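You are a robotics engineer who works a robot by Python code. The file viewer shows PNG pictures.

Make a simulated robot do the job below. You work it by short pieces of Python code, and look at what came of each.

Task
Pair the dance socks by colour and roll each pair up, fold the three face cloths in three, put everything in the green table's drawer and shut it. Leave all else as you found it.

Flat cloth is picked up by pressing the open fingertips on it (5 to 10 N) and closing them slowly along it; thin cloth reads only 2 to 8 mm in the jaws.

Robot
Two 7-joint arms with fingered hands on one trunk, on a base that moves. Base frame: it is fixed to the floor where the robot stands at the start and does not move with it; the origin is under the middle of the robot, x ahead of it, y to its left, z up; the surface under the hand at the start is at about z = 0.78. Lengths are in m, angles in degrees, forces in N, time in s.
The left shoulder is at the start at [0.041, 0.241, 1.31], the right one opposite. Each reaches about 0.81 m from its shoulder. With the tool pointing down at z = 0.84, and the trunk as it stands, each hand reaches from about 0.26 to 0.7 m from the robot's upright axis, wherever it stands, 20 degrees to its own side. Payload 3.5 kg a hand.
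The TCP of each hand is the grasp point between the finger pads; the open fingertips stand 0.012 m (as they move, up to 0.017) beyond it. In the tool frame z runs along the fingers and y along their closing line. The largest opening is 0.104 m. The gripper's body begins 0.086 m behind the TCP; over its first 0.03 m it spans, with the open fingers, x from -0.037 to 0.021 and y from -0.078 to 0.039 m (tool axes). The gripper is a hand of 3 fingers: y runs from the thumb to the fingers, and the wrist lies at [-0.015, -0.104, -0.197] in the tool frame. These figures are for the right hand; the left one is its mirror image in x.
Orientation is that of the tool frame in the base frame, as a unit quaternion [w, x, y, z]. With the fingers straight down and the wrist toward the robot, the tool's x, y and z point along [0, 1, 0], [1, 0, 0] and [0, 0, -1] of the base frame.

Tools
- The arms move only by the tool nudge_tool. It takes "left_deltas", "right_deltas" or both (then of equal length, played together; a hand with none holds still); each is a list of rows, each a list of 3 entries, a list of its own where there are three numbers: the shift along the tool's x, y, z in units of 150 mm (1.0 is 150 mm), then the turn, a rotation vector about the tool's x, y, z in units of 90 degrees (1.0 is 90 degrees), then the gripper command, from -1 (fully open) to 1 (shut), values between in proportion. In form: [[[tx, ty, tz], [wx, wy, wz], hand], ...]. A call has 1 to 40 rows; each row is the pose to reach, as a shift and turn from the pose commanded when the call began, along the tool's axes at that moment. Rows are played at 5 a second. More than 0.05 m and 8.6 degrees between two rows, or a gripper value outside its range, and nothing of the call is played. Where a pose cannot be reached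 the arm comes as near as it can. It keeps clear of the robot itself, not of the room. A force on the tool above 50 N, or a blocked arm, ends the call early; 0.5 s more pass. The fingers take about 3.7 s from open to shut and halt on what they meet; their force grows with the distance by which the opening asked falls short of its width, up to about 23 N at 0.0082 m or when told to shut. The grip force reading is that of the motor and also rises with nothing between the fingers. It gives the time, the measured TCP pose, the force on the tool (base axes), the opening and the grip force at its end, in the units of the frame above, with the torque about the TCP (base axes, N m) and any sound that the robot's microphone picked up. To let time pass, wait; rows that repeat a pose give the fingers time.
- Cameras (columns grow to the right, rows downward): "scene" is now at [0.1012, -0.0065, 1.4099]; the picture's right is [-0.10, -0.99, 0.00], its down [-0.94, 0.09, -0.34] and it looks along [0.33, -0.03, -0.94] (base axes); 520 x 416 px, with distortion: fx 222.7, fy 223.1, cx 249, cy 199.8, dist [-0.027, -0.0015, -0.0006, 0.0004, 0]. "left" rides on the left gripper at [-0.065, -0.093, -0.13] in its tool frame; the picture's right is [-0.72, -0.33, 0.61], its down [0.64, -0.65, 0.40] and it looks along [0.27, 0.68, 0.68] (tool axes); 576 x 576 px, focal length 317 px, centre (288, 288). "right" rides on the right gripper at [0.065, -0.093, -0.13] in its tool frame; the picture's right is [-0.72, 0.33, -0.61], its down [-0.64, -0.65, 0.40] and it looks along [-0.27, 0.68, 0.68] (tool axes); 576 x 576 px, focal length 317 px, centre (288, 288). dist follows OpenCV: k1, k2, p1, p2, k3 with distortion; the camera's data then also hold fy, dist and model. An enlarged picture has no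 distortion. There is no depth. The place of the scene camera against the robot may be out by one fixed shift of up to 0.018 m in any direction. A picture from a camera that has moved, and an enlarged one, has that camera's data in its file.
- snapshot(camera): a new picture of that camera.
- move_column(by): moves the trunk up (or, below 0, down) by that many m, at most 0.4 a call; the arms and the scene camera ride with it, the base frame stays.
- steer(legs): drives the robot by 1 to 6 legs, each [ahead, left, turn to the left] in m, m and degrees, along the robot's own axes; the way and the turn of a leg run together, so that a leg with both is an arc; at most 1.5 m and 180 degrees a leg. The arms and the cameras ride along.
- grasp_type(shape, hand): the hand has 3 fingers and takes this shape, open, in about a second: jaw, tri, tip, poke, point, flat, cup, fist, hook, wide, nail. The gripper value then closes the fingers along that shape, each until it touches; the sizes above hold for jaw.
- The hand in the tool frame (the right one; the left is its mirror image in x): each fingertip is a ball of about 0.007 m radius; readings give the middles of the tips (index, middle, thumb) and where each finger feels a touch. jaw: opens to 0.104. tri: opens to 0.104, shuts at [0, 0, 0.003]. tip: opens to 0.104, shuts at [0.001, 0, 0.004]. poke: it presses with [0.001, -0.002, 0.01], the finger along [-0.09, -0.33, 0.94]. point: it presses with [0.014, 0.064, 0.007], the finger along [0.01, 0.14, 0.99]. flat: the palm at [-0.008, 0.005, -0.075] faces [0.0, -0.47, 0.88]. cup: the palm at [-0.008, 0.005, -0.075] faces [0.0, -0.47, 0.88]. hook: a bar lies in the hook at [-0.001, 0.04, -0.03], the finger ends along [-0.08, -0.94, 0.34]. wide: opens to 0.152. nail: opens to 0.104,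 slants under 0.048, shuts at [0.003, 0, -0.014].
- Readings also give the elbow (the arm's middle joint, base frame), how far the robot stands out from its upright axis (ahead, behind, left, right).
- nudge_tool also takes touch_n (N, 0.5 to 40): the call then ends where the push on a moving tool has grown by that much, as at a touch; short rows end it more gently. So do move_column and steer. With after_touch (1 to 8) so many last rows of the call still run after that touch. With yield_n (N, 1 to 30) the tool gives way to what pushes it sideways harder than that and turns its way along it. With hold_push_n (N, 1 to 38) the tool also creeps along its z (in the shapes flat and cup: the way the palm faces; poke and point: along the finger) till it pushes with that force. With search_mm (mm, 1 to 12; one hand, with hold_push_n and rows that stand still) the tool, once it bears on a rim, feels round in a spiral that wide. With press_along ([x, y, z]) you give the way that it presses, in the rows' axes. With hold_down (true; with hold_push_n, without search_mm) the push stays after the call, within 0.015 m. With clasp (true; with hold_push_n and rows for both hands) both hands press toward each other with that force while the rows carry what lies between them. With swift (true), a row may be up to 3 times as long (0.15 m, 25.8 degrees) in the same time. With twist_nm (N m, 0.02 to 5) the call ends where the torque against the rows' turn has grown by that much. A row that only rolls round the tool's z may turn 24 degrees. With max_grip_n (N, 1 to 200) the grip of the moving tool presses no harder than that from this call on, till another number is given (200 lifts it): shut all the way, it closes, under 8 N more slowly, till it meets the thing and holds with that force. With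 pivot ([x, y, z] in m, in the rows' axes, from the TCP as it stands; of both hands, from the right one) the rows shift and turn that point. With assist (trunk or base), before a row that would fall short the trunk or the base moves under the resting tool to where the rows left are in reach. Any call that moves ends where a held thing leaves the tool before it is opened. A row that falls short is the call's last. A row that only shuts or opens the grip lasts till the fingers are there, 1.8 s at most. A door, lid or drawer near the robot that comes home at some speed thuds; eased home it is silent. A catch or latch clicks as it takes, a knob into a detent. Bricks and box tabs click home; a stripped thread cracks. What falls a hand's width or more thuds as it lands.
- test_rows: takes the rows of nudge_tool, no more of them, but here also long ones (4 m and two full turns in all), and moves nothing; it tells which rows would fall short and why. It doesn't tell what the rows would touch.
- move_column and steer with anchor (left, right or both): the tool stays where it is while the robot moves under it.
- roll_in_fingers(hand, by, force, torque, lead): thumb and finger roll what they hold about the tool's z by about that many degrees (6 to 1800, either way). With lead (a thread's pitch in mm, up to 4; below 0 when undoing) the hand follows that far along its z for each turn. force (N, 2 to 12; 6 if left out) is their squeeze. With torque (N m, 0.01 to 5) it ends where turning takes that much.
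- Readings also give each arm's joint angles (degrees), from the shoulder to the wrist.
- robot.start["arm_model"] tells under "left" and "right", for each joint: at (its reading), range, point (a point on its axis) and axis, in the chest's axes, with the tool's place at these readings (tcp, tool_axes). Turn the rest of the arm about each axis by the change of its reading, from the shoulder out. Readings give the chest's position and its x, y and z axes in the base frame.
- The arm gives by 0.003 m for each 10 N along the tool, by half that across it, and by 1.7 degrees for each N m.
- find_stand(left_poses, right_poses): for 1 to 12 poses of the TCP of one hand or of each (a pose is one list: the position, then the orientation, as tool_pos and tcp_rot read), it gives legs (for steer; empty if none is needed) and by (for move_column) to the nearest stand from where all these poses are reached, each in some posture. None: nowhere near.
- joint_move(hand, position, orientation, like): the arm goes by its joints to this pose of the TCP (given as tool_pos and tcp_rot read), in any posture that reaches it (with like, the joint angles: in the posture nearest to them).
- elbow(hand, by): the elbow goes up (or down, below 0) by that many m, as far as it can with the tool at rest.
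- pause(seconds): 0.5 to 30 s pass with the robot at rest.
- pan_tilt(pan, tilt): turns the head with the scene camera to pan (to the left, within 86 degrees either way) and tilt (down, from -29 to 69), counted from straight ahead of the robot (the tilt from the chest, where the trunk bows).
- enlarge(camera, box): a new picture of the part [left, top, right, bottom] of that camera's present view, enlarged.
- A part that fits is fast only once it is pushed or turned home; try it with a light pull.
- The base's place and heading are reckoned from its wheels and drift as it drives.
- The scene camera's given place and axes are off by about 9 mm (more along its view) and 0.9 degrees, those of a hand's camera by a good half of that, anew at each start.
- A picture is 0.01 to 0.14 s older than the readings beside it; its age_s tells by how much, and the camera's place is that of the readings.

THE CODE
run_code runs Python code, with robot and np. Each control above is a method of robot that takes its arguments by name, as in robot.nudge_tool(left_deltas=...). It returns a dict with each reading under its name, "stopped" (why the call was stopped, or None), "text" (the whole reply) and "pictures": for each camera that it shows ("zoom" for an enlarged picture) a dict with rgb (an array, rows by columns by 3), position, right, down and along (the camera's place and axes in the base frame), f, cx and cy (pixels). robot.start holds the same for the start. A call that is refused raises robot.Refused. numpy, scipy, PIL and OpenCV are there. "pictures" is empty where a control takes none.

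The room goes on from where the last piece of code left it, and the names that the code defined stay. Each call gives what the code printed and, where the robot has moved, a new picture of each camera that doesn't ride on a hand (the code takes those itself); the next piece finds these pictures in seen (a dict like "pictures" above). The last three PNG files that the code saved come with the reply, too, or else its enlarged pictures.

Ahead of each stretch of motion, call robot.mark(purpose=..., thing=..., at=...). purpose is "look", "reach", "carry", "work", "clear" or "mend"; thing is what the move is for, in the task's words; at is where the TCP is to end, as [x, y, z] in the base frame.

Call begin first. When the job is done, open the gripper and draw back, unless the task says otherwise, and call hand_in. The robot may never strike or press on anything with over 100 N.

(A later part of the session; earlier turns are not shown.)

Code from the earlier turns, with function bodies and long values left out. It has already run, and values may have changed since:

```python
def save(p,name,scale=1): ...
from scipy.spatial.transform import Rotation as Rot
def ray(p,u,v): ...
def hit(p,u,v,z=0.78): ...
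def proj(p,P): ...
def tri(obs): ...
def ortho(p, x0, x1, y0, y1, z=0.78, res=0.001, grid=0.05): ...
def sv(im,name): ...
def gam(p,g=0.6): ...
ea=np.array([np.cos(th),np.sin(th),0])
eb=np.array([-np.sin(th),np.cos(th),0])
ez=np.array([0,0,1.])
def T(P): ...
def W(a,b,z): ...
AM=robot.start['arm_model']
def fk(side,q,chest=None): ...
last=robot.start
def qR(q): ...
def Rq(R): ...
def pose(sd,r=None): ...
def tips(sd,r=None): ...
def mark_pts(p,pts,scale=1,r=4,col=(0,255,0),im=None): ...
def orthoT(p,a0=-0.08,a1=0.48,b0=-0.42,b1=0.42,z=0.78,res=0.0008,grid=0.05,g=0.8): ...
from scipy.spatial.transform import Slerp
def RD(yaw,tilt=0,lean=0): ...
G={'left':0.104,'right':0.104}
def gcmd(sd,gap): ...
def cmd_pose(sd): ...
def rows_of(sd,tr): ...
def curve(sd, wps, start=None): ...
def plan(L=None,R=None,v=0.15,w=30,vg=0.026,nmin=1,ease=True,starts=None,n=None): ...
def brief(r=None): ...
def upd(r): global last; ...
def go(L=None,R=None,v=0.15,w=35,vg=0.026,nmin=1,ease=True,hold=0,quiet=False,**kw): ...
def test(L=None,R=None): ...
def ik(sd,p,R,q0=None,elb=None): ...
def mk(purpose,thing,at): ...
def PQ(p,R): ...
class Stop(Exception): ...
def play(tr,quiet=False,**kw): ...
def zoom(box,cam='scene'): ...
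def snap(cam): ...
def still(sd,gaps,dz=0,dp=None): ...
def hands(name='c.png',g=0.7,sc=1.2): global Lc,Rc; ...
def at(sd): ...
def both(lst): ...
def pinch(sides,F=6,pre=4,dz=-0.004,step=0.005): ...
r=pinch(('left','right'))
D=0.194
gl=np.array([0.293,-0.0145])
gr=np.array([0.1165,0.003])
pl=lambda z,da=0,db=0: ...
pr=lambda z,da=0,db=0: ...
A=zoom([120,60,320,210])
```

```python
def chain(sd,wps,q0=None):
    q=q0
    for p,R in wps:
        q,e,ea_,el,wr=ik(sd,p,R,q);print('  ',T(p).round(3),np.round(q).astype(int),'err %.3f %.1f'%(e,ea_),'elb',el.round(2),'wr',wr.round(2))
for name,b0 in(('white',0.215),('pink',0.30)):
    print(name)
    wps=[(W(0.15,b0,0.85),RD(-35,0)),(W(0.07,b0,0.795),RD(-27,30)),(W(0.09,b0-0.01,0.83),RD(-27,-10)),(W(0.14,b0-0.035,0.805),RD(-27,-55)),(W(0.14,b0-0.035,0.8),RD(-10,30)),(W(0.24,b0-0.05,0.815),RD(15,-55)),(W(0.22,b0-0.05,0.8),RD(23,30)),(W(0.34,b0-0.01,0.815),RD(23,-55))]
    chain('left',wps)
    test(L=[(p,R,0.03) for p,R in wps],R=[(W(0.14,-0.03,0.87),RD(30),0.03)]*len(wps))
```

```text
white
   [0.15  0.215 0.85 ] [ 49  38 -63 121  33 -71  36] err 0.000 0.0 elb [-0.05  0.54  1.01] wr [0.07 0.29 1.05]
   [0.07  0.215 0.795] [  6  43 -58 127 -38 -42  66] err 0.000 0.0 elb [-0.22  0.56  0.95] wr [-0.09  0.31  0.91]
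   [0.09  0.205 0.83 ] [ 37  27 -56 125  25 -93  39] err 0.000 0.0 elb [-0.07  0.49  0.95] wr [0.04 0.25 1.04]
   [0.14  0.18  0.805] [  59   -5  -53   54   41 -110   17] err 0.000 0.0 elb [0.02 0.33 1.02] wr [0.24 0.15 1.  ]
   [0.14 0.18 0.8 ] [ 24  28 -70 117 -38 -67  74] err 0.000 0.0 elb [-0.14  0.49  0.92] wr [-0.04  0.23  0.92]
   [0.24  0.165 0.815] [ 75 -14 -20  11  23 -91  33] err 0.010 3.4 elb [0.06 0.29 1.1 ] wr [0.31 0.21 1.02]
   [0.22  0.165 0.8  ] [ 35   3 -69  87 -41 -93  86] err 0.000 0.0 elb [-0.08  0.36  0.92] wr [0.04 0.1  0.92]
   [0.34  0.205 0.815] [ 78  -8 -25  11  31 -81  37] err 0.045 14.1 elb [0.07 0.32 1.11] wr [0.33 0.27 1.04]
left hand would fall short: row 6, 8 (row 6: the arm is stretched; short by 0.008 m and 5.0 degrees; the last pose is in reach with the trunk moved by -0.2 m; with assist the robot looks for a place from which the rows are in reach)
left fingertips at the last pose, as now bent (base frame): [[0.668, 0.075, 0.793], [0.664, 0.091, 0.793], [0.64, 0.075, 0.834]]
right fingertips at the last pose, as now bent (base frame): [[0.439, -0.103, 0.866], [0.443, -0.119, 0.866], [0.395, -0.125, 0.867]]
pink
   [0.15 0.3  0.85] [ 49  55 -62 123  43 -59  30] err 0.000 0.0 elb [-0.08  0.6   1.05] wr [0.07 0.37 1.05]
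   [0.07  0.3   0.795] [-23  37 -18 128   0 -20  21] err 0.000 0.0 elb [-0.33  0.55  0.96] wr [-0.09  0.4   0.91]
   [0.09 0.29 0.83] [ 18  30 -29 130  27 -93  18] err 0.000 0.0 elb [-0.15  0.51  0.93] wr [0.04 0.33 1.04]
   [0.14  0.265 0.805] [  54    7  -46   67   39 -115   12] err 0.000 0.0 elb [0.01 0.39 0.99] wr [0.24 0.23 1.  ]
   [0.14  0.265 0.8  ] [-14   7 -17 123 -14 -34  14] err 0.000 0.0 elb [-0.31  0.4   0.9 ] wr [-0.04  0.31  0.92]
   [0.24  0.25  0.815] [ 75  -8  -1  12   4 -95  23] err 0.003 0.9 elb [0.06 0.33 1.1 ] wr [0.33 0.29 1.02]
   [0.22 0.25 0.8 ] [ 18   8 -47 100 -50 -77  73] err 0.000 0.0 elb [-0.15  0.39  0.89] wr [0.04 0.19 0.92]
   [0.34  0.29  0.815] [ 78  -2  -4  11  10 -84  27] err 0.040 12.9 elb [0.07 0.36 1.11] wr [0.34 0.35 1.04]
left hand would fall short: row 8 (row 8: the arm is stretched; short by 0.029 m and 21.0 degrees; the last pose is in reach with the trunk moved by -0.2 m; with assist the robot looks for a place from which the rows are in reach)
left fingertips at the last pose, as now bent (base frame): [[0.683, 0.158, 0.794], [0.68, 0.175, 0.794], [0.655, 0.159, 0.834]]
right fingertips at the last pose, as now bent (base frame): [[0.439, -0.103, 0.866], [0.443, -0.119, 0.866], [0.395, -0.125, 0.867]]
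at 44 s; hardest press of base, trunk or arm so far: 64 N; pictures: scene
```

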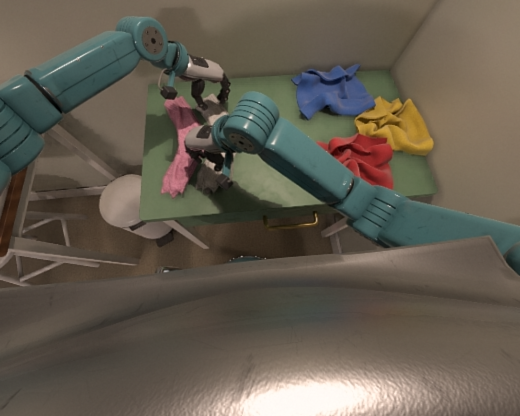

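```python
def jac(sd,q):
    p,R,_=fk(sd,q);J=np.zeros((6,7))
    for i in range(7):
        d=np.array(q,float);d[i]+=0.01
        p2,R2,_=fk(sd,d);J[:3,i]=(p2-p)/np.radians(0.01);J[3:,i]=Rot.from_matrix(R2@R.T).as_rotvec()/np.radians(0.01)
    return p,R,J
def track(sd,tr,q0=None,wts=None):
    q=np.array(q0 if q0 is not None else last[sd+'_joint angles'],float);out=[]
    rg=np.array(AM[sd]['range']);Wi=np.diag(wts if wts is not None else np.ones(7))
    for p,R,g in tr:
        for it in range(6):
            pp,RR,J=jac(sd,q);e=np.r_[p-pp,Rot.from_matrix(R@RR.T).as_rotvec()]
            dq=Wi@J.T@np.linalg.solve(J@Wi@J.T+1e-5*np.eye(6),e*(0.4 if it<3 else 1))
            q=np.clip(q+np.degrees(dq),rg[:,0],rg[:,1])
        pp,RR,pts=fk(sd,q);out.append((q.copy(),T(pts[3]),np.linalg.norm(pp-p)))
    return out
def simpath(sd,q0,wps):
    p,R,_=fk(sd,q0);kw={'L' if sd=='left' else 'R':wps}
    tr=plan(**kw,starts={sd:(p,R,0.03)})[sd];o=track(sd,tr,q0);print(np.round(o[-1][0]).astype(int),o[-1][1].round(2))
simpath('right',[57,0,-75,90,36,-65,18],[(W(0.116,0.15,0.842),None,0.03),(W(0.116,0.003,0.798),None,0.03)]);print('true [48,51,-68,116,57,-49,-3] [-0.08 -0.33 1.03]')
simpath('right',[33,12,-42,115,35,-86,-7],[(W(0.116,0.23,0.86),None,0.03),(W(0.115,0.2966,0.7966),None,0.03)]);print('true [50,-3,-72,84,32,-62,13]')
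simpath('right',[6,31,-4,119,29,-74,8],[(W(0.163,-0.143,0.85),RD(14),0.03),(W(0.145,-0.01,0.858),RD(42),0.03),(W(0.116,0.1,0.814),RD(63),0.03)]);print('true [26,17,-38,113,37,-80,-15]')
simpath('right',[16,27,-24,114,48,-76,-29],[(W(0.116,0.06,0.85),None,0.03),(W(0.116,0.197,0.796),None,0.03)]);print('true [34,8,-53,101,30,-72,-4]')
simpath('left',[72,-25,-74,13,71,-37,-20],[(W(0.293,0.05,0.85),None,0.03),(W(0.293,0.18,0.798),None,0.03)]);print('true [71,21,-82,69,70,-42,-4]')
simpath('left',[68,7,-56,56,68,-63,-33],[(W(0.306,0.22,0.86),None,0.03),(W(0.307,0.2845,0.796),None,0.03)]);print('true [60,22,-49,55,77,-63,-54]')
```

```text
[ 48  52 -69 116  56 -47  -4] [-0.08 -0.33  1.03]
true [48,51,-68,116,57,-49,-3] [-0.08 -0.33 1.03]
[ 36  -9 -55  84  20 -70  -3] [-0.07 -0.04  0.94]
true [50,-3,-72,84,32,-62,13]
[ 26  17 -38 114  37 -79 -15] [-0.11 -0.18  0.92]
true [26,17,-38,113,37,-80,-15]
[ 28   2 -44 100  26 -77 -13] [-0.1  -0.1   0.91]
true [34,8,-53,101,30,-72,-4]
[ 69  21 -79  69  69 -44  -6] [0.03 0.45 1.05]
true [71,21,-82,69,70,-42,-4]
[ 60  22 -50  56  78 -63 -53] [0.01 0.47 1.03]
true [60,22,-49,55,77,-63,-54]
at 44 s; hardest press of base, trunk or arm so far: 64 N; pictures: none, as the robot has not moved
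```

```python
CAM={'left':np.array([-0.065,-0.093,-0.13]),'right':np.array([0.065,-0.093,-0.13])}
def guard(tr,verbose=False,elb_min=-0.30):
    for sd,t in tr.items():
        o=track(sd,t)
        eb_=min(x[1][1] for x in o);ebm=max(x[1][1] for x in o)
        wr=np.array([T(fk(sd,x[0])[2][5]) for x in o]);cam=np.array([T(p+R@CAM[sd]) for p,R,g in t])
        err=max(x[2] for x in o);qs=np.array([x[0] for x in o])
        if verbose: print(sd,'n',len(t),'elbow b %.2f..%.2f zmin %.2f'%(eb_,ebm,min(x[1][2] for x in o)),'wrist amax %.2f bmin %.2f zmin %.2f'%(wr[:,0].max(),wr[:,1].min(),wr[:,2].min()),'cam zmin %.3f'%cam[:,2].min(),'err %.3f'%err,'qmin',qs.min(0).round().astype(int),'qmax',qs.max(0).round().astype(int))
        if eb_<elb_min or wr[:,1].min()<-0.325 or wr[:,0].max()>0.37 or cam[:,1].min()<-0.365 or cam[:,0].max()>0.41 or ebm>0.64:
            raise Stop('guard %s: elbow b %.3f..%.3f wrist b %.3f a %.3f cam %s'%(sd,eb_,ebm,wr[:,1].min(),wr[:,0].max(),cam.min(0)))
_play2=play
def play(tr,quiet=False,**kw):
    guard(tr)
    return _play2(tr,quiet,**kw)
def dry(L=None,R=None,**kw):
    tr=plan(L,R,**kw);guard(tr,True);return tr
def testtr(tr):
    N=len(next(iter(tr.values())));idx=np.unique(np.linspace(0,N-1,min(N,40)).round().astype(int))
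    r=robot.test_rows(**{sd+'_deltas':rows_of(sd,[t[i] for i in idx]) for sd,t in tr.items()});print(r['text'].split('\nleft fingertips')[0].split('\nright fingertips')[0])
Lw=[(W(0.26,0.19,0.85),RD(-58,0),0.034),(W(0.15,0.215,0.86),RD(-38,8),0.034),(W(0.055,0.222,0.83),RD(-22,15),0.034)]
Rw=[(W(0.118,0.13,0.85),RD(48),0.034),(W(0.13,0.03,0.87),RD(32),0.034),(W(0.16,-0.04,0.875),RD(20),0.034)]
tr=dry(Lw,Rw,v=0.2);testtr(tr)
```

```text
left n 10 elbow b 0.46..0.58 zmin 0.99 wrist amax 0.25 bmin 0.28 zmin 0.99 cam zmin 0.932 err 0.000 qmin [ 34  22 -80  69 -14 -74 -24] qmax [ 74  47 -76 140  82 -48  68]
right n 10 elbow b -0.25..-0.13 zmin 0.92 wrist amax 0.07 bmin -0.09 zmin 1.03 cam zmin 0.962 err 0.000 qmin [ 24   8 -50 110  22 -90   7] qmax [ 32  29 -24 129  26 -81  20]
every row is in reach
at 44 s; hardest press of base, trunk or arm so far: 64 N; pictures: scene
```

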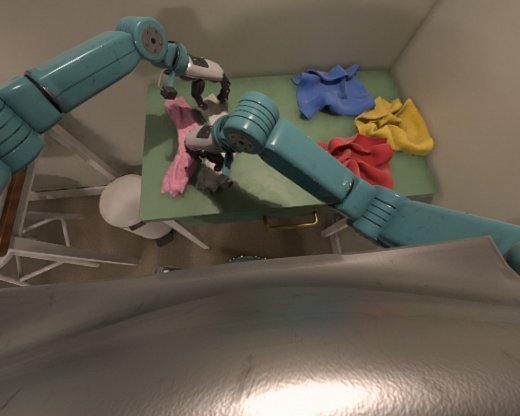

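```python
mk('reach','white sock pair',W(0.065,0.215,0.795))
play(tr)
hands()
A=zoom([140,70,290,220]);sv(orthoT(A,-0.02,0.42,0.05,0.40,z=0.785,res=0.0005),'o.png')
```

```text
t 46.4 stopped: None
  l T [0.0549 0.2225 0.8308] yaw -22 zt [ 0.24 -0.1  -0.97] F [0.4, 1.0, 0.5] gap 0.0336 gf 0.0 elb [-0.11  0.57  0.99] q [36, 46, -82, 140, -13, -74, 69]
  r T [ 0.1602 -0.0392  0.8751] yaw 20 zt [-0.  0. -1.] F [-0.1, 0.3, -0.3] gap 0.0342 gf 0.1 elb [-0.11 -0.26  0.95] q [26, 33, -27, 127, 28, -87, 24]
   > left joints allow a turn about the tool's z of: [90.0, -20.0]
   > right joints allow a turn about the tool's z of: [50.0, -220.0]
   > hardest press of base, trunk or arm so far: 64 N
   > stops so far: 1
at 46 s; hardest press of base, trunk or arm so far: 64 N; pictures: scene, c.png, o.png
```

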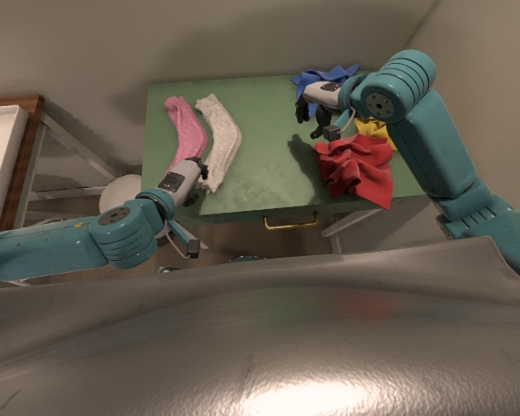

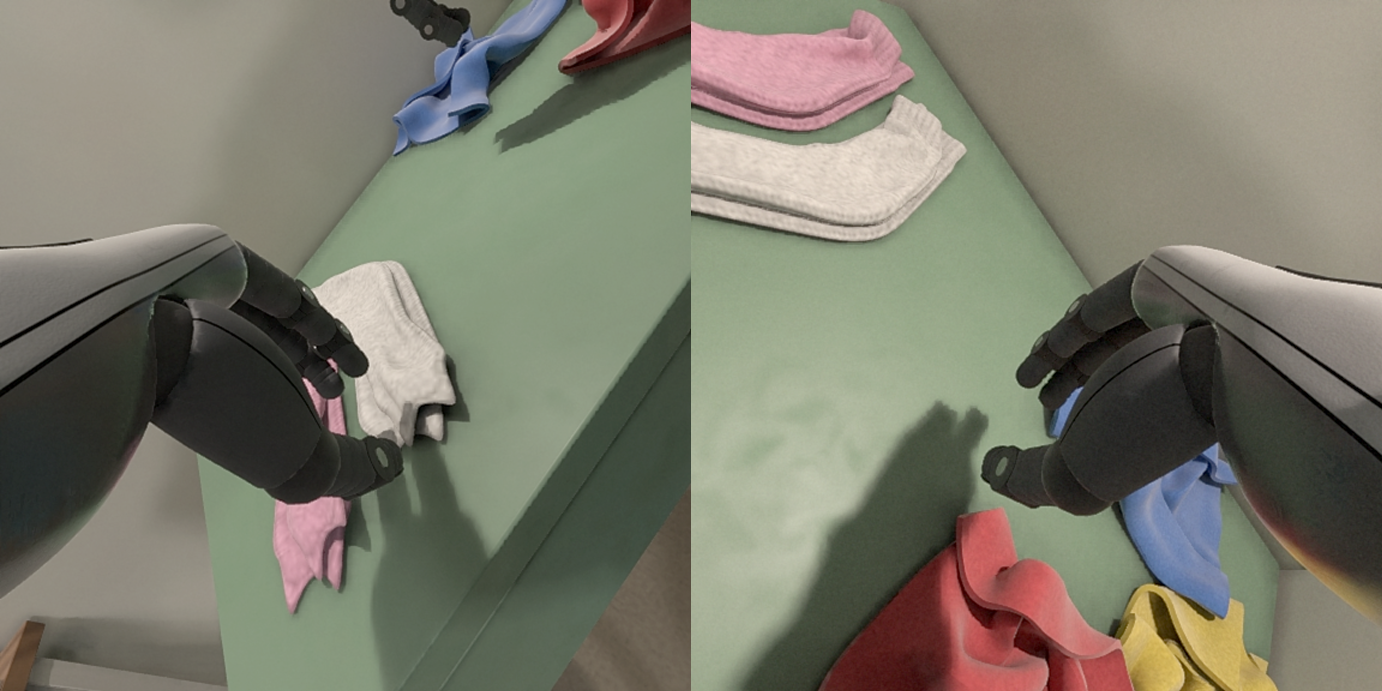

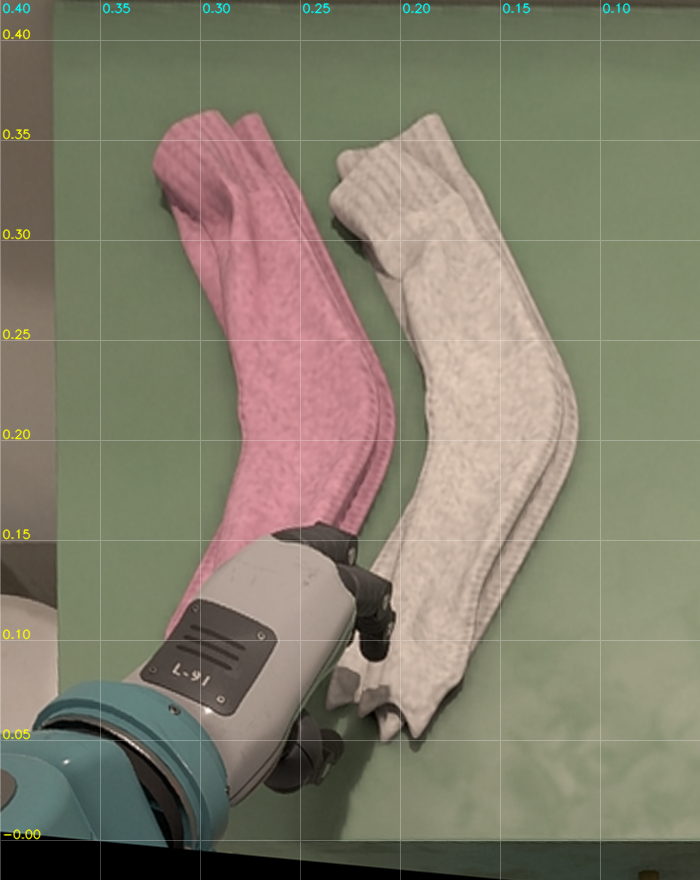

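```python
def dirv(yaw): return np.cos(np.radians(yaw))*ea+np.sin(np.radians(yaw))*eb
toe=W(0.057,0.213,0);u=dirv(-26)
Rg=RD(-26,7)
p=toe+u*0.010+ez*0.798
go(L=[(p+ez*0.012,RD(-25,9),0.031),(p,Rg,0.031)],v=0.06)
print(T(tips('left')[0]),T(tips('left')[1]),T(tips('left')[2]))
def pinch_slide(sd,shift,F=6,pre=4,dz=-0.004,step=0.005,gend=0.0,R1=None):
    p,R=cmd_pose(sd);p=p+ez*dz;n=int(np.ceil((G[sd]-gend)/step))
    tr=[(p,R,G[sd])]*pre
    for i in range(1,n+1):
        f=i/n;RR=R if R1 is None else Slerp([0,1],Rot.from_matrix([R,R1]))(f).as_matrix()
        tr.append((p+shift*f,RR,G[sd]+(gend-G[sd])*f))
    tr.append(tr[-1]);return tr
hands()
```

```text
t 47.8 stopped: None
  l T [0.0661 0.2083 0.7975] yaw -26 zt [ 0.11 -0.06 -0.99] F [0.1, 0.7, 0.4] gap 0.0319 gf 0.0 elb [-0.09  0.55  0.99] q [40, 42, -81, 132, -1, -71, 64]
  r T [ 0.1599 -0.0393  0.8754] yaw 20 zt [-0. -0. -1.] F [0.1, 0.4, 0.0] gap 0.0342 gf 0.0 elb [-0.11 -0.26  0.95] q [26, 33, -27, 127, 28, -88, 24]
   > left joints allow a turn about the tool's z of: [70.0, -80.0]
   > hardest press of base, trunk or arm so far: 64 N
   > stops so far: 1
[0.08434509 0.19311555 0.79647143] [0.09165087 0.20924365 0.79609744] [0.04590112 0.21818549 0.79143862]
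at 48 s; hardest press of base, trunk or arm so far: 64 N; pictures: scene, c.png
```

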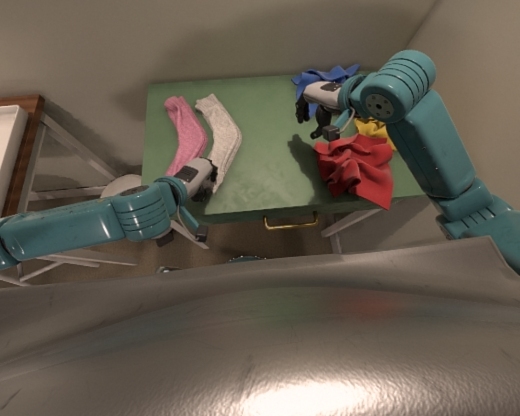

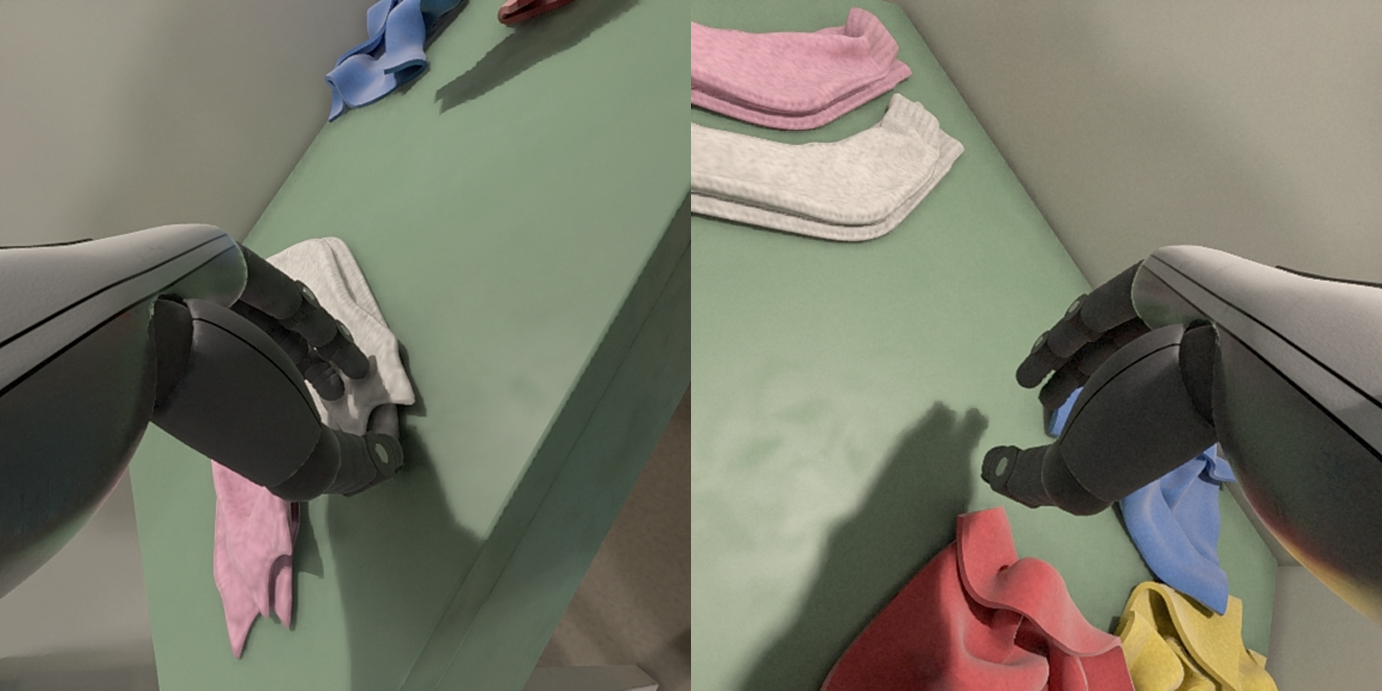

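```python
play({'left':pinch_slide('left',u*0.004,R1=RD(-26,13))},hold_push_n=6)
print(last['left_fingertips'])
hands()
save(gam(zoom([300,300,460,460],'left'),0.7),'b.png',1.5)
```

```text
t 50.7 stopped: None
  l T [0.0722 0.2067 0.7906] yaw -26 zt [ 0.21 -0.1  -0.97] F [1.8, 1.9, 7.1] gap 0.0055 gf 22.9 elb [-0.1   0.56  0.98] q [36, 43, -82, 130, -11, -66, 66]
  r T [ 0.1597 -0.0393  0.8755] yaw 20 zt [-0. -0. -1.] F [-0.2, 0.4, 0.2] gap 0.0342 gf 0.1 elb [-0.11 -0.26  0.95] q [26, 33, -27, 127, 28, -88, 24]
   > left joints allow a turn about the tool's z of: [80.0, -90.0]
   > hardest press of base, trunk or arm so far: 64 N
   > stops so far: 1
[[-0.0067, 0.007, 0.0032], [0.0113, 0.0041, 0.0009], [0.0, 0.0021, -0.0021]]
at 51 s; hardest press of base, trunk or arm so far: 64 N; pictures: scene, c.png, b.png
```

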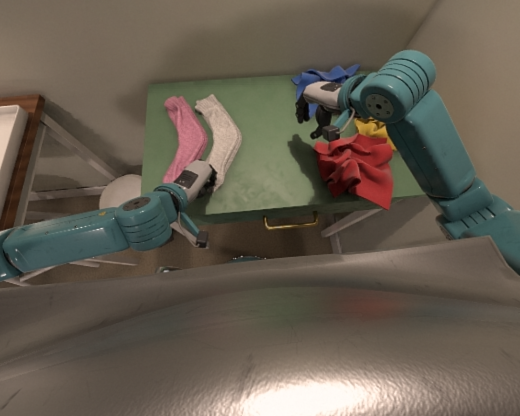

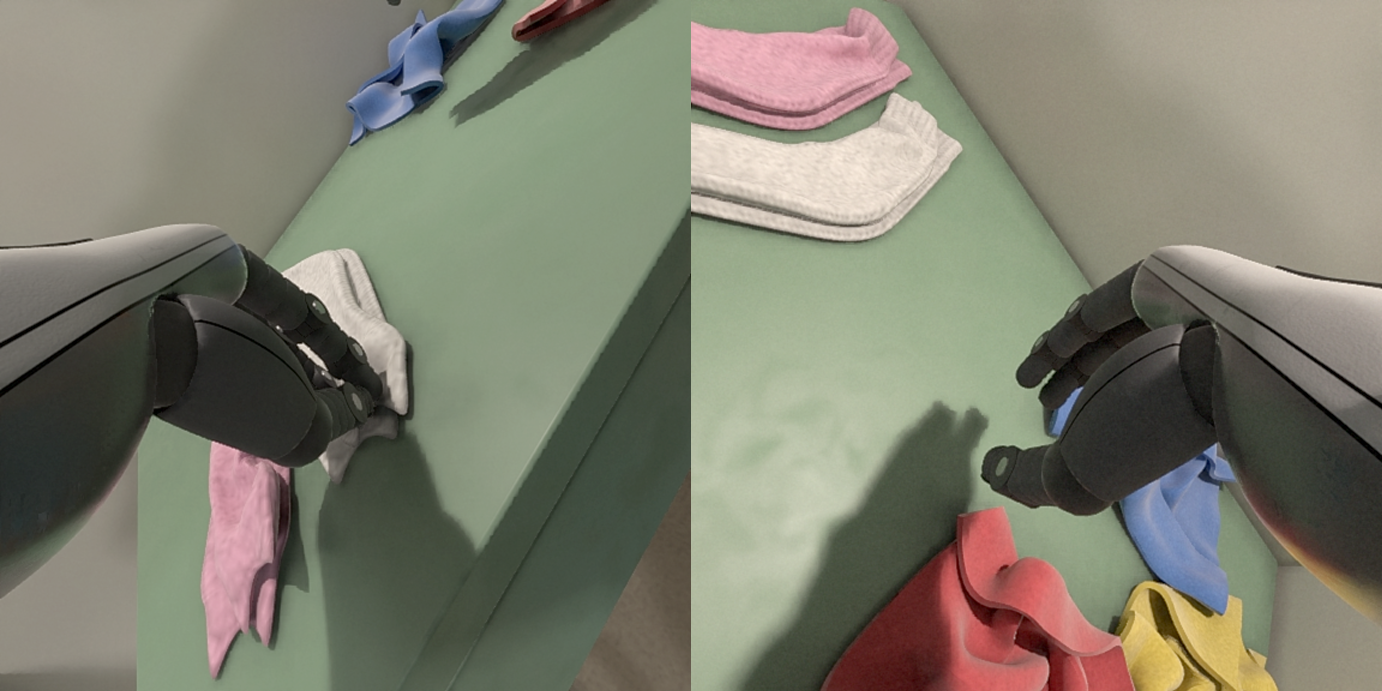

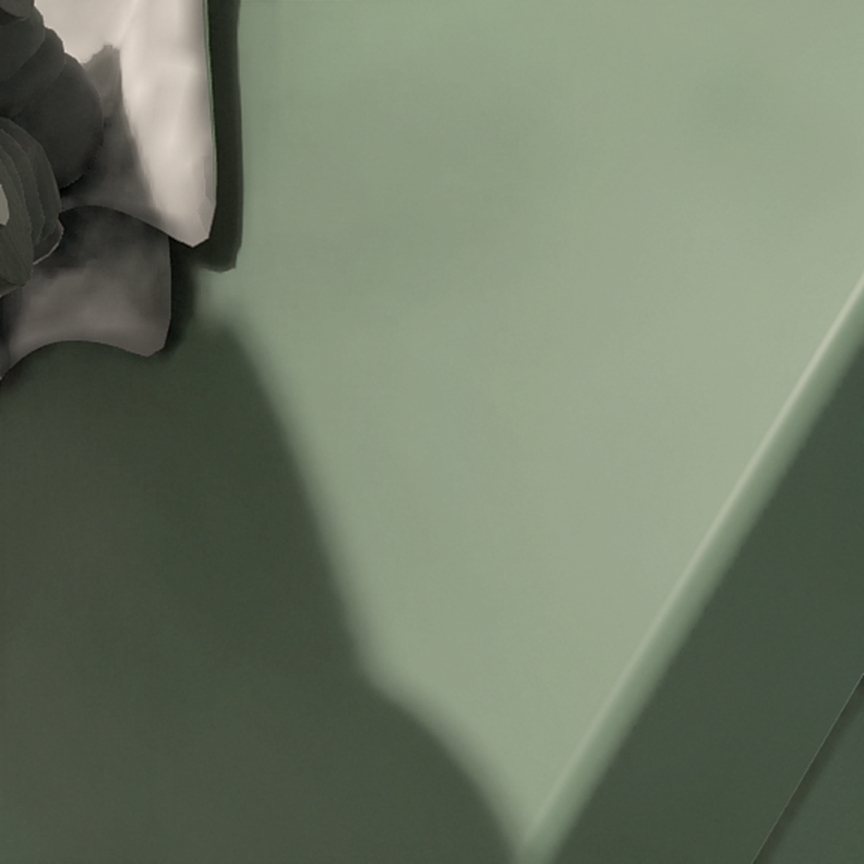

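```python
mk('work','white sock pair',toe+u*0.08+ez*0.805)
p0=pose('left')[0]
go(L=[(p0+ez*0.018+u*0.002,RD(-26,3),0)],v=0.04)
print(last['left_fingertips'])
hands()
save(gam(zoom([240,260,400,420],'left'),0.6),'b.png',1.5)
save(gam(zoom([170,140,250,210]),0.7),'a.png',1.5)
```

```text
t 51.9 stopped: stopped in row 4 (left hand): the held thing left the tool; the commanded pose is now the measured one
  l T [0.0725 0.206  0.8079] yaw -26 zt [ 0.04 -0.03 -1.  ] F [-0.1, 1.0, 0.8] gap 0.0 gf 18.0 elb [-0.07  0.55  0.99] q [44, 40, -79, 131, 10, -74, 60]
  r T [ 0.16   -0.0392  0.8756] yaw 20 zt [-0. -0. -1.] F [-0.1, 0.4, 0.2] gap 0.0342 gf 0.1 elb [-0.11 -0.26  0.95] q [26, 33, -27, 127, 28, -88, 24]
   > left joints allow a turn about the tool's z of: [250.0, -50.0]
   > hardest press of base, trunk or arm so far: 64 N
   > stops so far: 1
   > stopped in row 4 (left hand): the held thing left the tool; the commanded pose is now the measured one
Traceback (most recent call last):
  File "code30", line 4, in <module>
    go(L=[(p0+ez*0.018+u*0.002,RD(-26,3),0)],v=0.04)
    ~~^^^^^^^^^^^^^^^^^^^^^^^^^^^^^^^^^^^^^^^^^^^^^^
  File "code8", line 83, in go
    return play(tr,quiet,**kw)
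  File "code26", line 15, in play
    return _play2(tr,quiet,**kw)
  File "code11", line 8, in play
    raise Stop(r['stopped'])
Stop: stopped in row 4 (left hand): the held thing left the tool; the commanded pose is now the measured one
at 52 s; hardest press of base, trunk or arm so far: 64 N; pictures: scene
```

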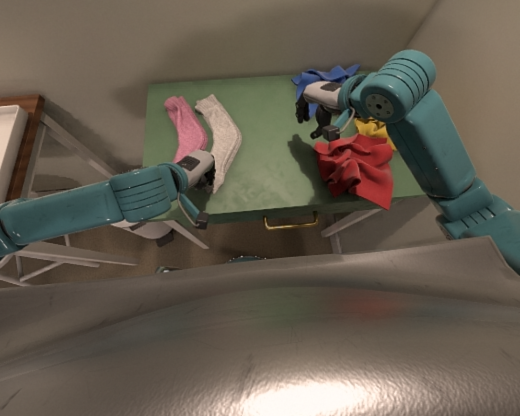

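```python
print(last['left_fingertips'])
hands()
save(gam(zoom([240,260,400,420],'left'),0.6),'b.png',1.5)
save(gam(zoom([170,140,250,210]),0.7),'a.png',1.5)
```

```text
[[-0.0073, 0.003, 0.0038], [0.0102, 0.0044, 0.0026], [0.0021, 0.0047, -0.0009]]
at 52 s; hardest press of base, trunk or arm so far: 64 N; pictures: c.png, b.png, a.png
```

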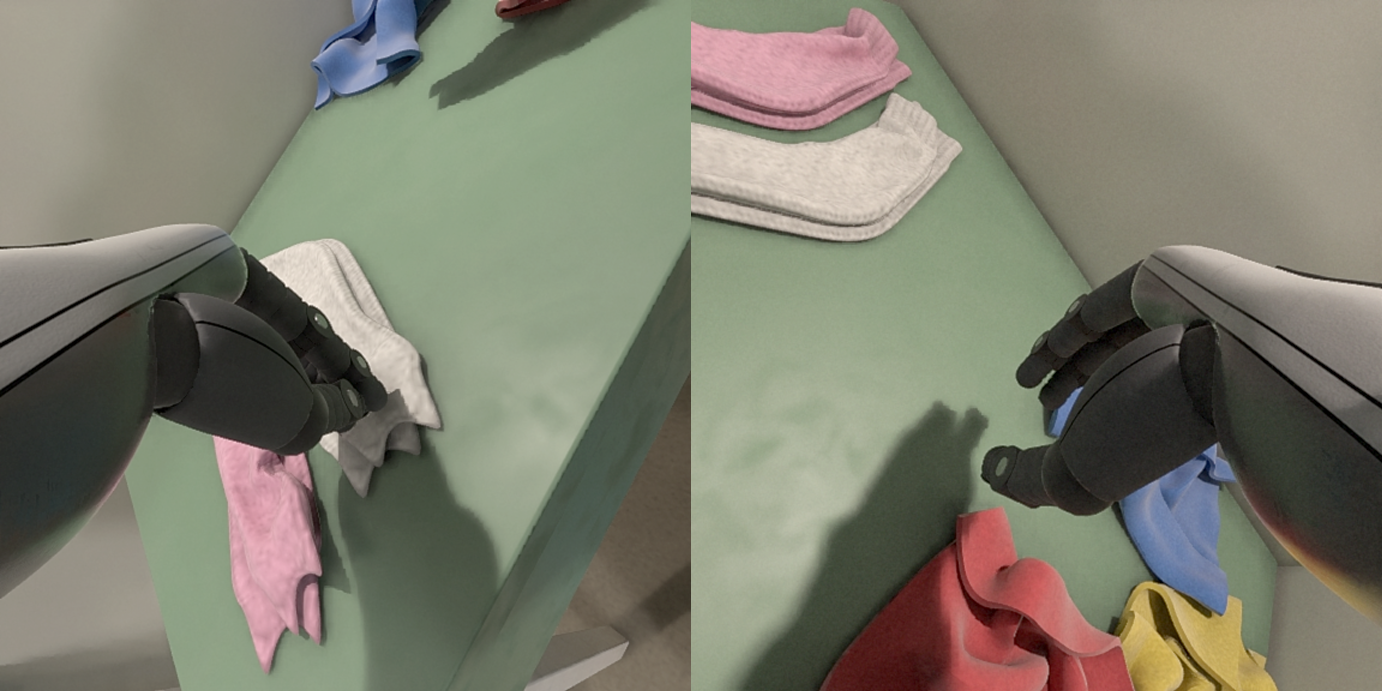

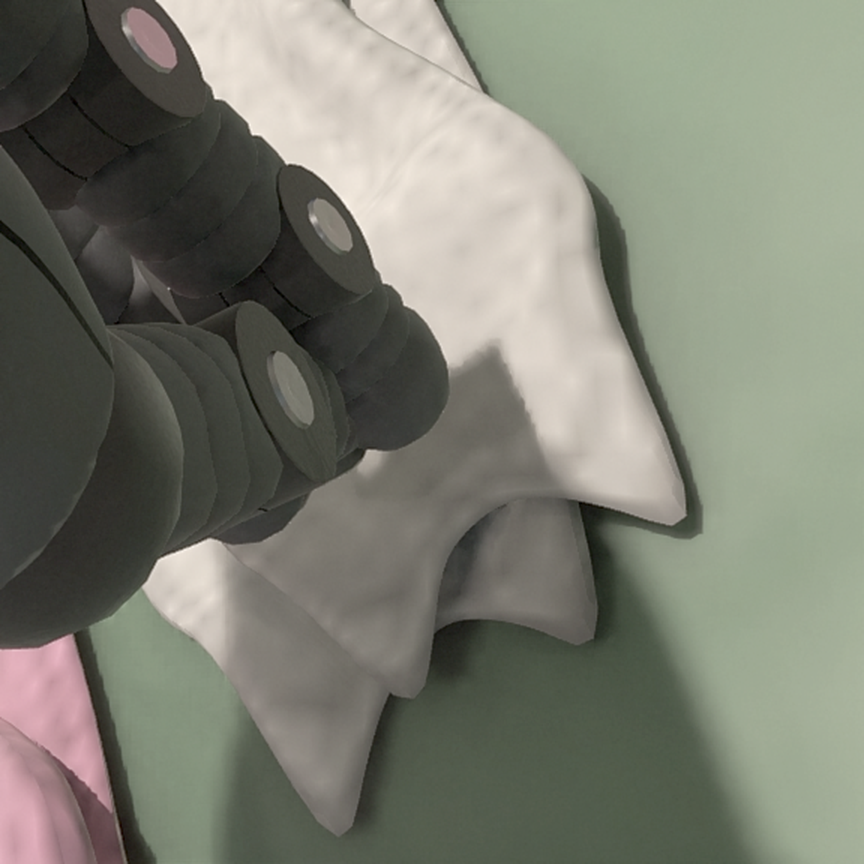

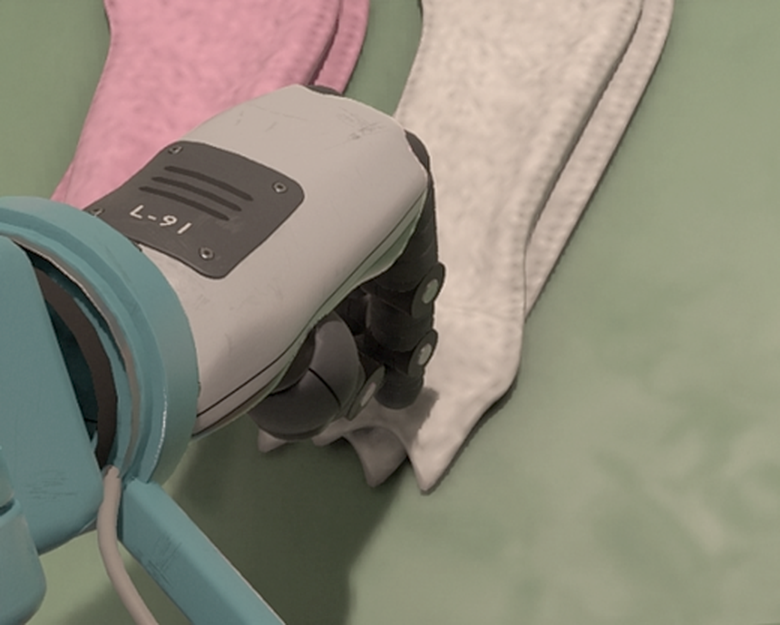

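```python
G['left']=0.0
u=dirv(-26);c0=W(0.074,0.204,0)
wps=[(c0+ez*0.825,RD(-70,0,10),0.05),(c0+ez*0.795,RD(-116,2,25),0.07),(c0+u*0.02+ez*0.825,RD(-116,0,-20),0),(c0+u*0.075+ez*0.805,RD(-116,0,-65),0),
     (c0+u*0.05+ez*0.795,RD(-110,2,25),0.07),(c0+u*0.15+ez*0.81,RD(-100,0,-65),0),(W(0.17,0.15,0.795),RD(-90,2,25),0.07),(W(0.27,0.17,0.81),RD(-80,0,-60),0),(W(0.2,0.16,0.795),RD(-67,2,25),0.07),(W(0.27,0.19,0.81),RD(-67,0,-60),0)]
chain('left',[(p,R) for p,R,g in wps])
tr=plan(L=wps,v=0.3,vg=1,w=40);o=track('left',tr['left'])
for x in o[::6]: print(np.round(x[0]).astype(int),x[1].round(2),round(x[2],3))
test(L=wps)
```

```text
[0.074 0.204 0.825] [ 61  46 -88 129  35 -54  17] err 0.000 0.0 elb [-0.04  0.57  1.05] wr [0.02 0.3  1.02]
   [0.074 0.204 0.795] [ 63  49 -92 116  76 -33 -64] err 0.000 0.0 elb [-0.04  0.58  1.06] wr [0.06 0.33 0.98]
   [0.092 0.195 0.825] [ 73  23 -87  79 111 -78 -61] err 0.000 0.0 elb [0.04 0.47 1.07] wr [0.21 0.25 1.01]
   [0.141 0.171 0.805] [  72  -10  -88   11  118 -109  -68] err 0.052 14.7 elb [0.04 0.29 1.06] wr [0.28 0.22 0.94]
   [0.119 0.182 0.795] [ 45  39 -66 109  69 -48 -65] err 0.000 0.0 elb [-0.06  0.54  0.99] wr [0.09 0.31 0.98]
   [0.209 0.138 0.81 ] [  71   -7  -56   11   98 -100  -57] err 0.067 20.5 elb [0.05 0.31 1.07] wr [0.3  0.26 0.96]
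   [0.17  0.15  0.795] [ 32  22 -48 104  42 -59 -49] err 0.000 0.0 elb [-0.09  0.46  0.93] wr [0.1  0.26 0.98]
   [0.27 0.17 0.81] [ 70  -2 -30  11  80 -91 -52] err 0.061 19.4 elb [0.06 0.35 1.07] wr [0.31 0.33 0.96]
   [0.2   0.16  0.795] [ 24  10 -38 104  17 -65 -33] err 0.000 0.0 elb [-0.12  0.41  0.91] wr [0.09 0.23 0.98]
   [0.27 0.19 0.81] [ 68   0  -8  11  65 -89 -48] err 0.045 14.3 elb [0.05 0.37 1.06] wr [0.31 0.37 0.94]
[ 46  41 -79 131  12 -73  57] [-0.07  0.55  1.  ] 0.0
[ 64  47 -91 128  38 -48  10] [-0.04  0.57  1.06] 0.0
[  88   41 -120  113   93  -22  -63] [0.01 0.55 1.13] 0.0
[  85   12 -110   61  136  -78  -71] [0.07 0.41 1.11] 0.0
[  76   15 -126   61  126 -101  -61] [0.05 0.43 1.06] 0.252
[  84   25 -108   84  120  -49  -70] [0.05 0.48 1.11] 0.0
[  86   31 -112   95  114  -33  -68] [0.04 0.51 1.12] 0.0
[  73   17 -118   61  118  -93  -56] [0.04 0.44 1.05] 0.289
[ -66  -23 -147    2 -164 -115  172] [-0.49  0.24  1.14] 0.963
[ -66  -23 -147    2 -164 -115  172] [-0.49  0.24  1.14] 0.944
[ -66  -23 -147    2 -164 -115  172] [-0.49  0.24  1.14] 0.964
[ -66  -23 -147    2 -164 -115  172] [-0.49  0.24  1.14] 1.025
[ -66  -23 -147    2 -164 -115  172] [-0.49  0.24  1.14] 1.001
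[ -66  -23 -147    2 -164 -115  172] [-0.49  0.24  1.14] 0.969
[ -66  -23 -147    2 -164 -115  172] [-0.49  0.24  1.14] 0.99
left hand would fall short: row 4, 5, 6, 7, 8, 9, 10 (row 4: the arm is stretched; short by 0.031 m and 25.0 degrees; the last pose is in reach with the trunk moved by -0.25 m; with assist the robot looks for a place from which the rows are in reach)
left fingertips at the last pose, as now bent (base frame): [[0.579, 0.072, 0.814], [0.589, 0.073, 0.799], [0.588, 0.073, 0.809]]
at 52 s; hardest press of base, trunk or arm so far: 64 N; pictures: scene
```

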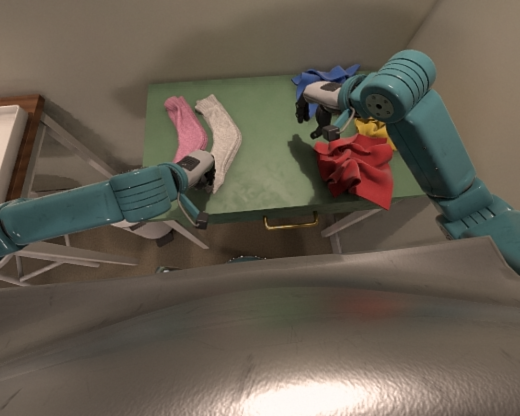

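```python
def track(sd,tr,q0=None):
    q=np.array(q0 if q0 is not None else last[sd+'_joint angles'],float);out=[]
    rg=np.array(AM[sd]['range'],float);rg[3,0]=12
    for p,R,g in tr:
        for it in range(8):
            pp,RR,J=jac(sd,q);e=np.r_[p-pp,Rot.from_matrix(R@RR.T).as_rotvec()]
            free=np.ones(7)
            for _ in range(3):
                Jf=J*free;dq=np.degrees(Jf.T@np.linalg.solve(Jf@Jf.T+2e-4*np.eye(6),e*(0.4 if it<3 else 1)))
                bad=((q+dq<rg[:,0])|(q+dq>rg[:,1]))&(free>0)
                if not bad.any(): break
                free[bad]=0
            m=np.abs(dq).max()
            if m>8: dq*=8/m
            q=np.clip(q+dq,rg[:,0],rg[:,1])
        pp,RR,pts=fk(sd,q);out.append((q.copy(),T(pts[3]),np.linalg.norm(pp-p)+0.2*Rot.from_matrix(R@RR.T).magnitude()))
    return out
def show(sd,wps,step=4):
    tr=plan(**{'L' if sd=='left' else 'R':wps},v=0.3,vg=1,w=40);o=track(sd,tr[sd])
    for i in list(range(0,len(o),step))+[len(o)-1]:
        x=o[i];print(T(tr[sd][i][0]).round(2),np.round(x[0]).astype(int),x[1].round(2),round(x[2],3))
# right hand at yaw 64: x_t points toward the robot, so a negative lean brings the hand's top toward the robot
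Rw=[(W(0.12,0.1,0.85),RD(45,0,-5),0.05),(c0+ez*0.795,RD(64,2,-20),0.07),(c0+u*0.02+ez*0.825,RD(64,0,20),0),(c0+u*0.075+ez*0.805,RD(64,0,65),0),
    (c0+u*0.05+ez*0.795,RD(70,2,-20),0.07),(c0+u*0.15+ez*0.81,RD(75,0,60),0)]
show('right',Rw)
test(L=[(W(0.2,0.33,0.87),RD(-20),0.03)]*len(Rw),R=Rw)
```

```text
[ 0.16 -0.02  0.87] [ 27  31 -30 127  27 -88  23] [-0.11 -0.25  0.94] 0.0
[0.11 0.12 0.84] [ 32  18 -52 122  17 -84  12] [-0.09 -0.18  0.93] 0.0
[0.07 0.2  0.8 ] [ 32  11 -66 112  10 -74   5] [-0.09 -0.14  0.92] 0.0
[0.09 0.2  0.82] [ 37  11 -52 103  46 -74   0] [-0.06 -0.15  0.93] 0.0
[0.12 0.18 0.82] [ 41   8 -41  75  75 -77 -16] [-0.04 -0.13  0.95] 0.0
[0.14 0.17 0.8 ] [ 56  -4 -33  23  91 -88 -39] [ 0.02 -0.07  1.  ] 0.0
[0.14 0.17 0.8 ] [ 43   7 -41  70  75 -76 -24] [-0.03 -0.13  0.95] 0.0
[0.13 0.18 0.8 ] [ 38  13 -50  95  50 -68 -13] [-0.05 -0.15  0.94] 0.0
[0.12 0.18 0.8 ] [ 33  13 -61 108  17 -67  -7] [-0.08 -0.15  0.92] 0.0
[0.13 0.18 0.8 ] [ 40  13 -53  96  46 -69 -15] [-0.05 -0.15  0.94] 0.0
[0.16 0.16 0.8 ] [ 50   5 -43  62  75 -79 -32] [-0.   -0.12  0.98] 0.0
[0.2  0.14 0.81] [ 65  -5 -34  15  86 -96 -47] [ 0.04 -0.06  1.05] 0.056
[0.21 0.14 0.81] [ 65  -5 -32  15  86 -99 -46] [ 0.04 -0.07  1.05] 0.069
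right hand would fall short: row 6 (row 6: the arm is stretched; short by 0.023 m and 17.0 degrees; the last pose is in reach with the trunk moved by -0.2 m; with assist the robot looks for a place from which the rows are in reach)
left fingertips at the last pose, as now bent (base frame): [[0.54, 0.219, 0.866], [0.55, 0.234, 0.867], [0.546, 0.226, 0.871]]
right fingertips at the last pose, as now bent (base frame): [[0.52, 0.061, 0.813], [0.527, 0.056, 0.798], [0.503, 0.015, 0.809]]
at 52 s; hardest press of base, trunk or arm so far: 64 N; pictures: scene
```

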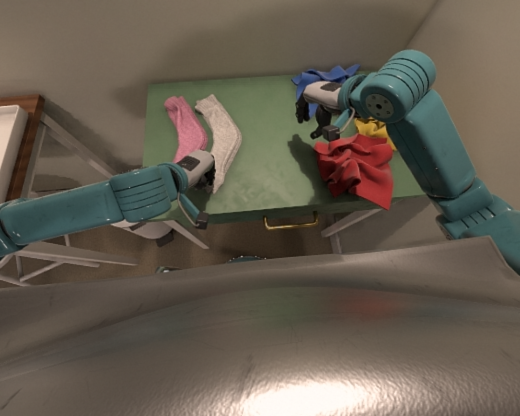

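```python
mk('mend','white sock pair',c0+ez*0.795)
Lw=[(W(0.10,0.25,0.85),RD(-24,3),0.02),(W(0.17,0.33,0.875),RD(-22,5),0.04),(W(0.21,0.35,0.88),RD(-22,8),0.05)]
Rw=[(W(0.15,0.0,0.873),RD(28,0,-2),0.045),(W(0.105,0.13,0.85),RD(52,1,-12),0.06),(c0+ez*0.818,RD(64,2,-20),0.068)]
tr=dry(Lw,Rw,v=0.2,vg=0.028);testtr(tr);play(tr)
def down_pts(sd,z=0.782):
    t=tips(sd);d=t.copy();d[:,2]=z;return np.vstack([t,d])
Rc=snap('right');sv(mark_pts(gam(Rc,.6),down_pts('right'),1.6),'c.png')
A=zoom([150,110,270,220]);sv(orthoT(A,-0.02,0.25,0.08,0.38,z=0.785,res=0.0004),'o.png')
print([T(x).round(4) for x in tips('right')])
```

```text
left n 12 elbow b 0.55..0.62 zmin 0.99 wrist amax 0.09 bmin 0.28 zmin 1.01 cam zmin 0.941 err 0.000 qmin [ 45  41 -78 119  11 -76  43] qmax [ 57  61 -66 135  38 -51  60]
right n 12 elbow b -0.26..-0.13 zmin 0.92 wrist amax 0.07 bmin -0.09 zmin 1.00 cam zmin 0.915 err 0.000 qmin [ 26   9 -69 116   3 -88   6] qmax [ 33  33 -28 128  28 -78  23]
every row is in reach
t 54.8 stopped: None
  l T [0.2097 0.3504 0.8804] yaw -22 zt [ 0.13 -0.05 -0.99] F [-0.1, -0.2, 0.3] gap 0.0491 gf 0.1 elb [-0.09  0.62  1.08] q [57, 61, -66, 119, 38, -51, 43]
  r T [0.074  0.2038 0.8176] yaw 63 zt [ 0.32 -0.12 -0.94] F [0.2, 1.3, -1.2] gap 0.0689 gf 0.0 elb [-0.09 -0.13  0.92] q [32, 9, -69, 116, 2, -78, 6]
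   > left joints allow a turn about the tool's z of: [200.0, -130.0]
   > right joints allow a turn about the tool's z of: [30.0, -140.0]
   > hardest press of base, trunk or arm so far: 64 N
   > stops so far: 1
[array([0.0883, 0.2422, 0.813 ]), array([0.1023, 0.236 , 0.8188]), array([0.0567, 0.1657, 0.8132])]
at 55 s; hardest press of base, trunk or arm so far: 64 N; pictures: scene, c.png, o.png
```

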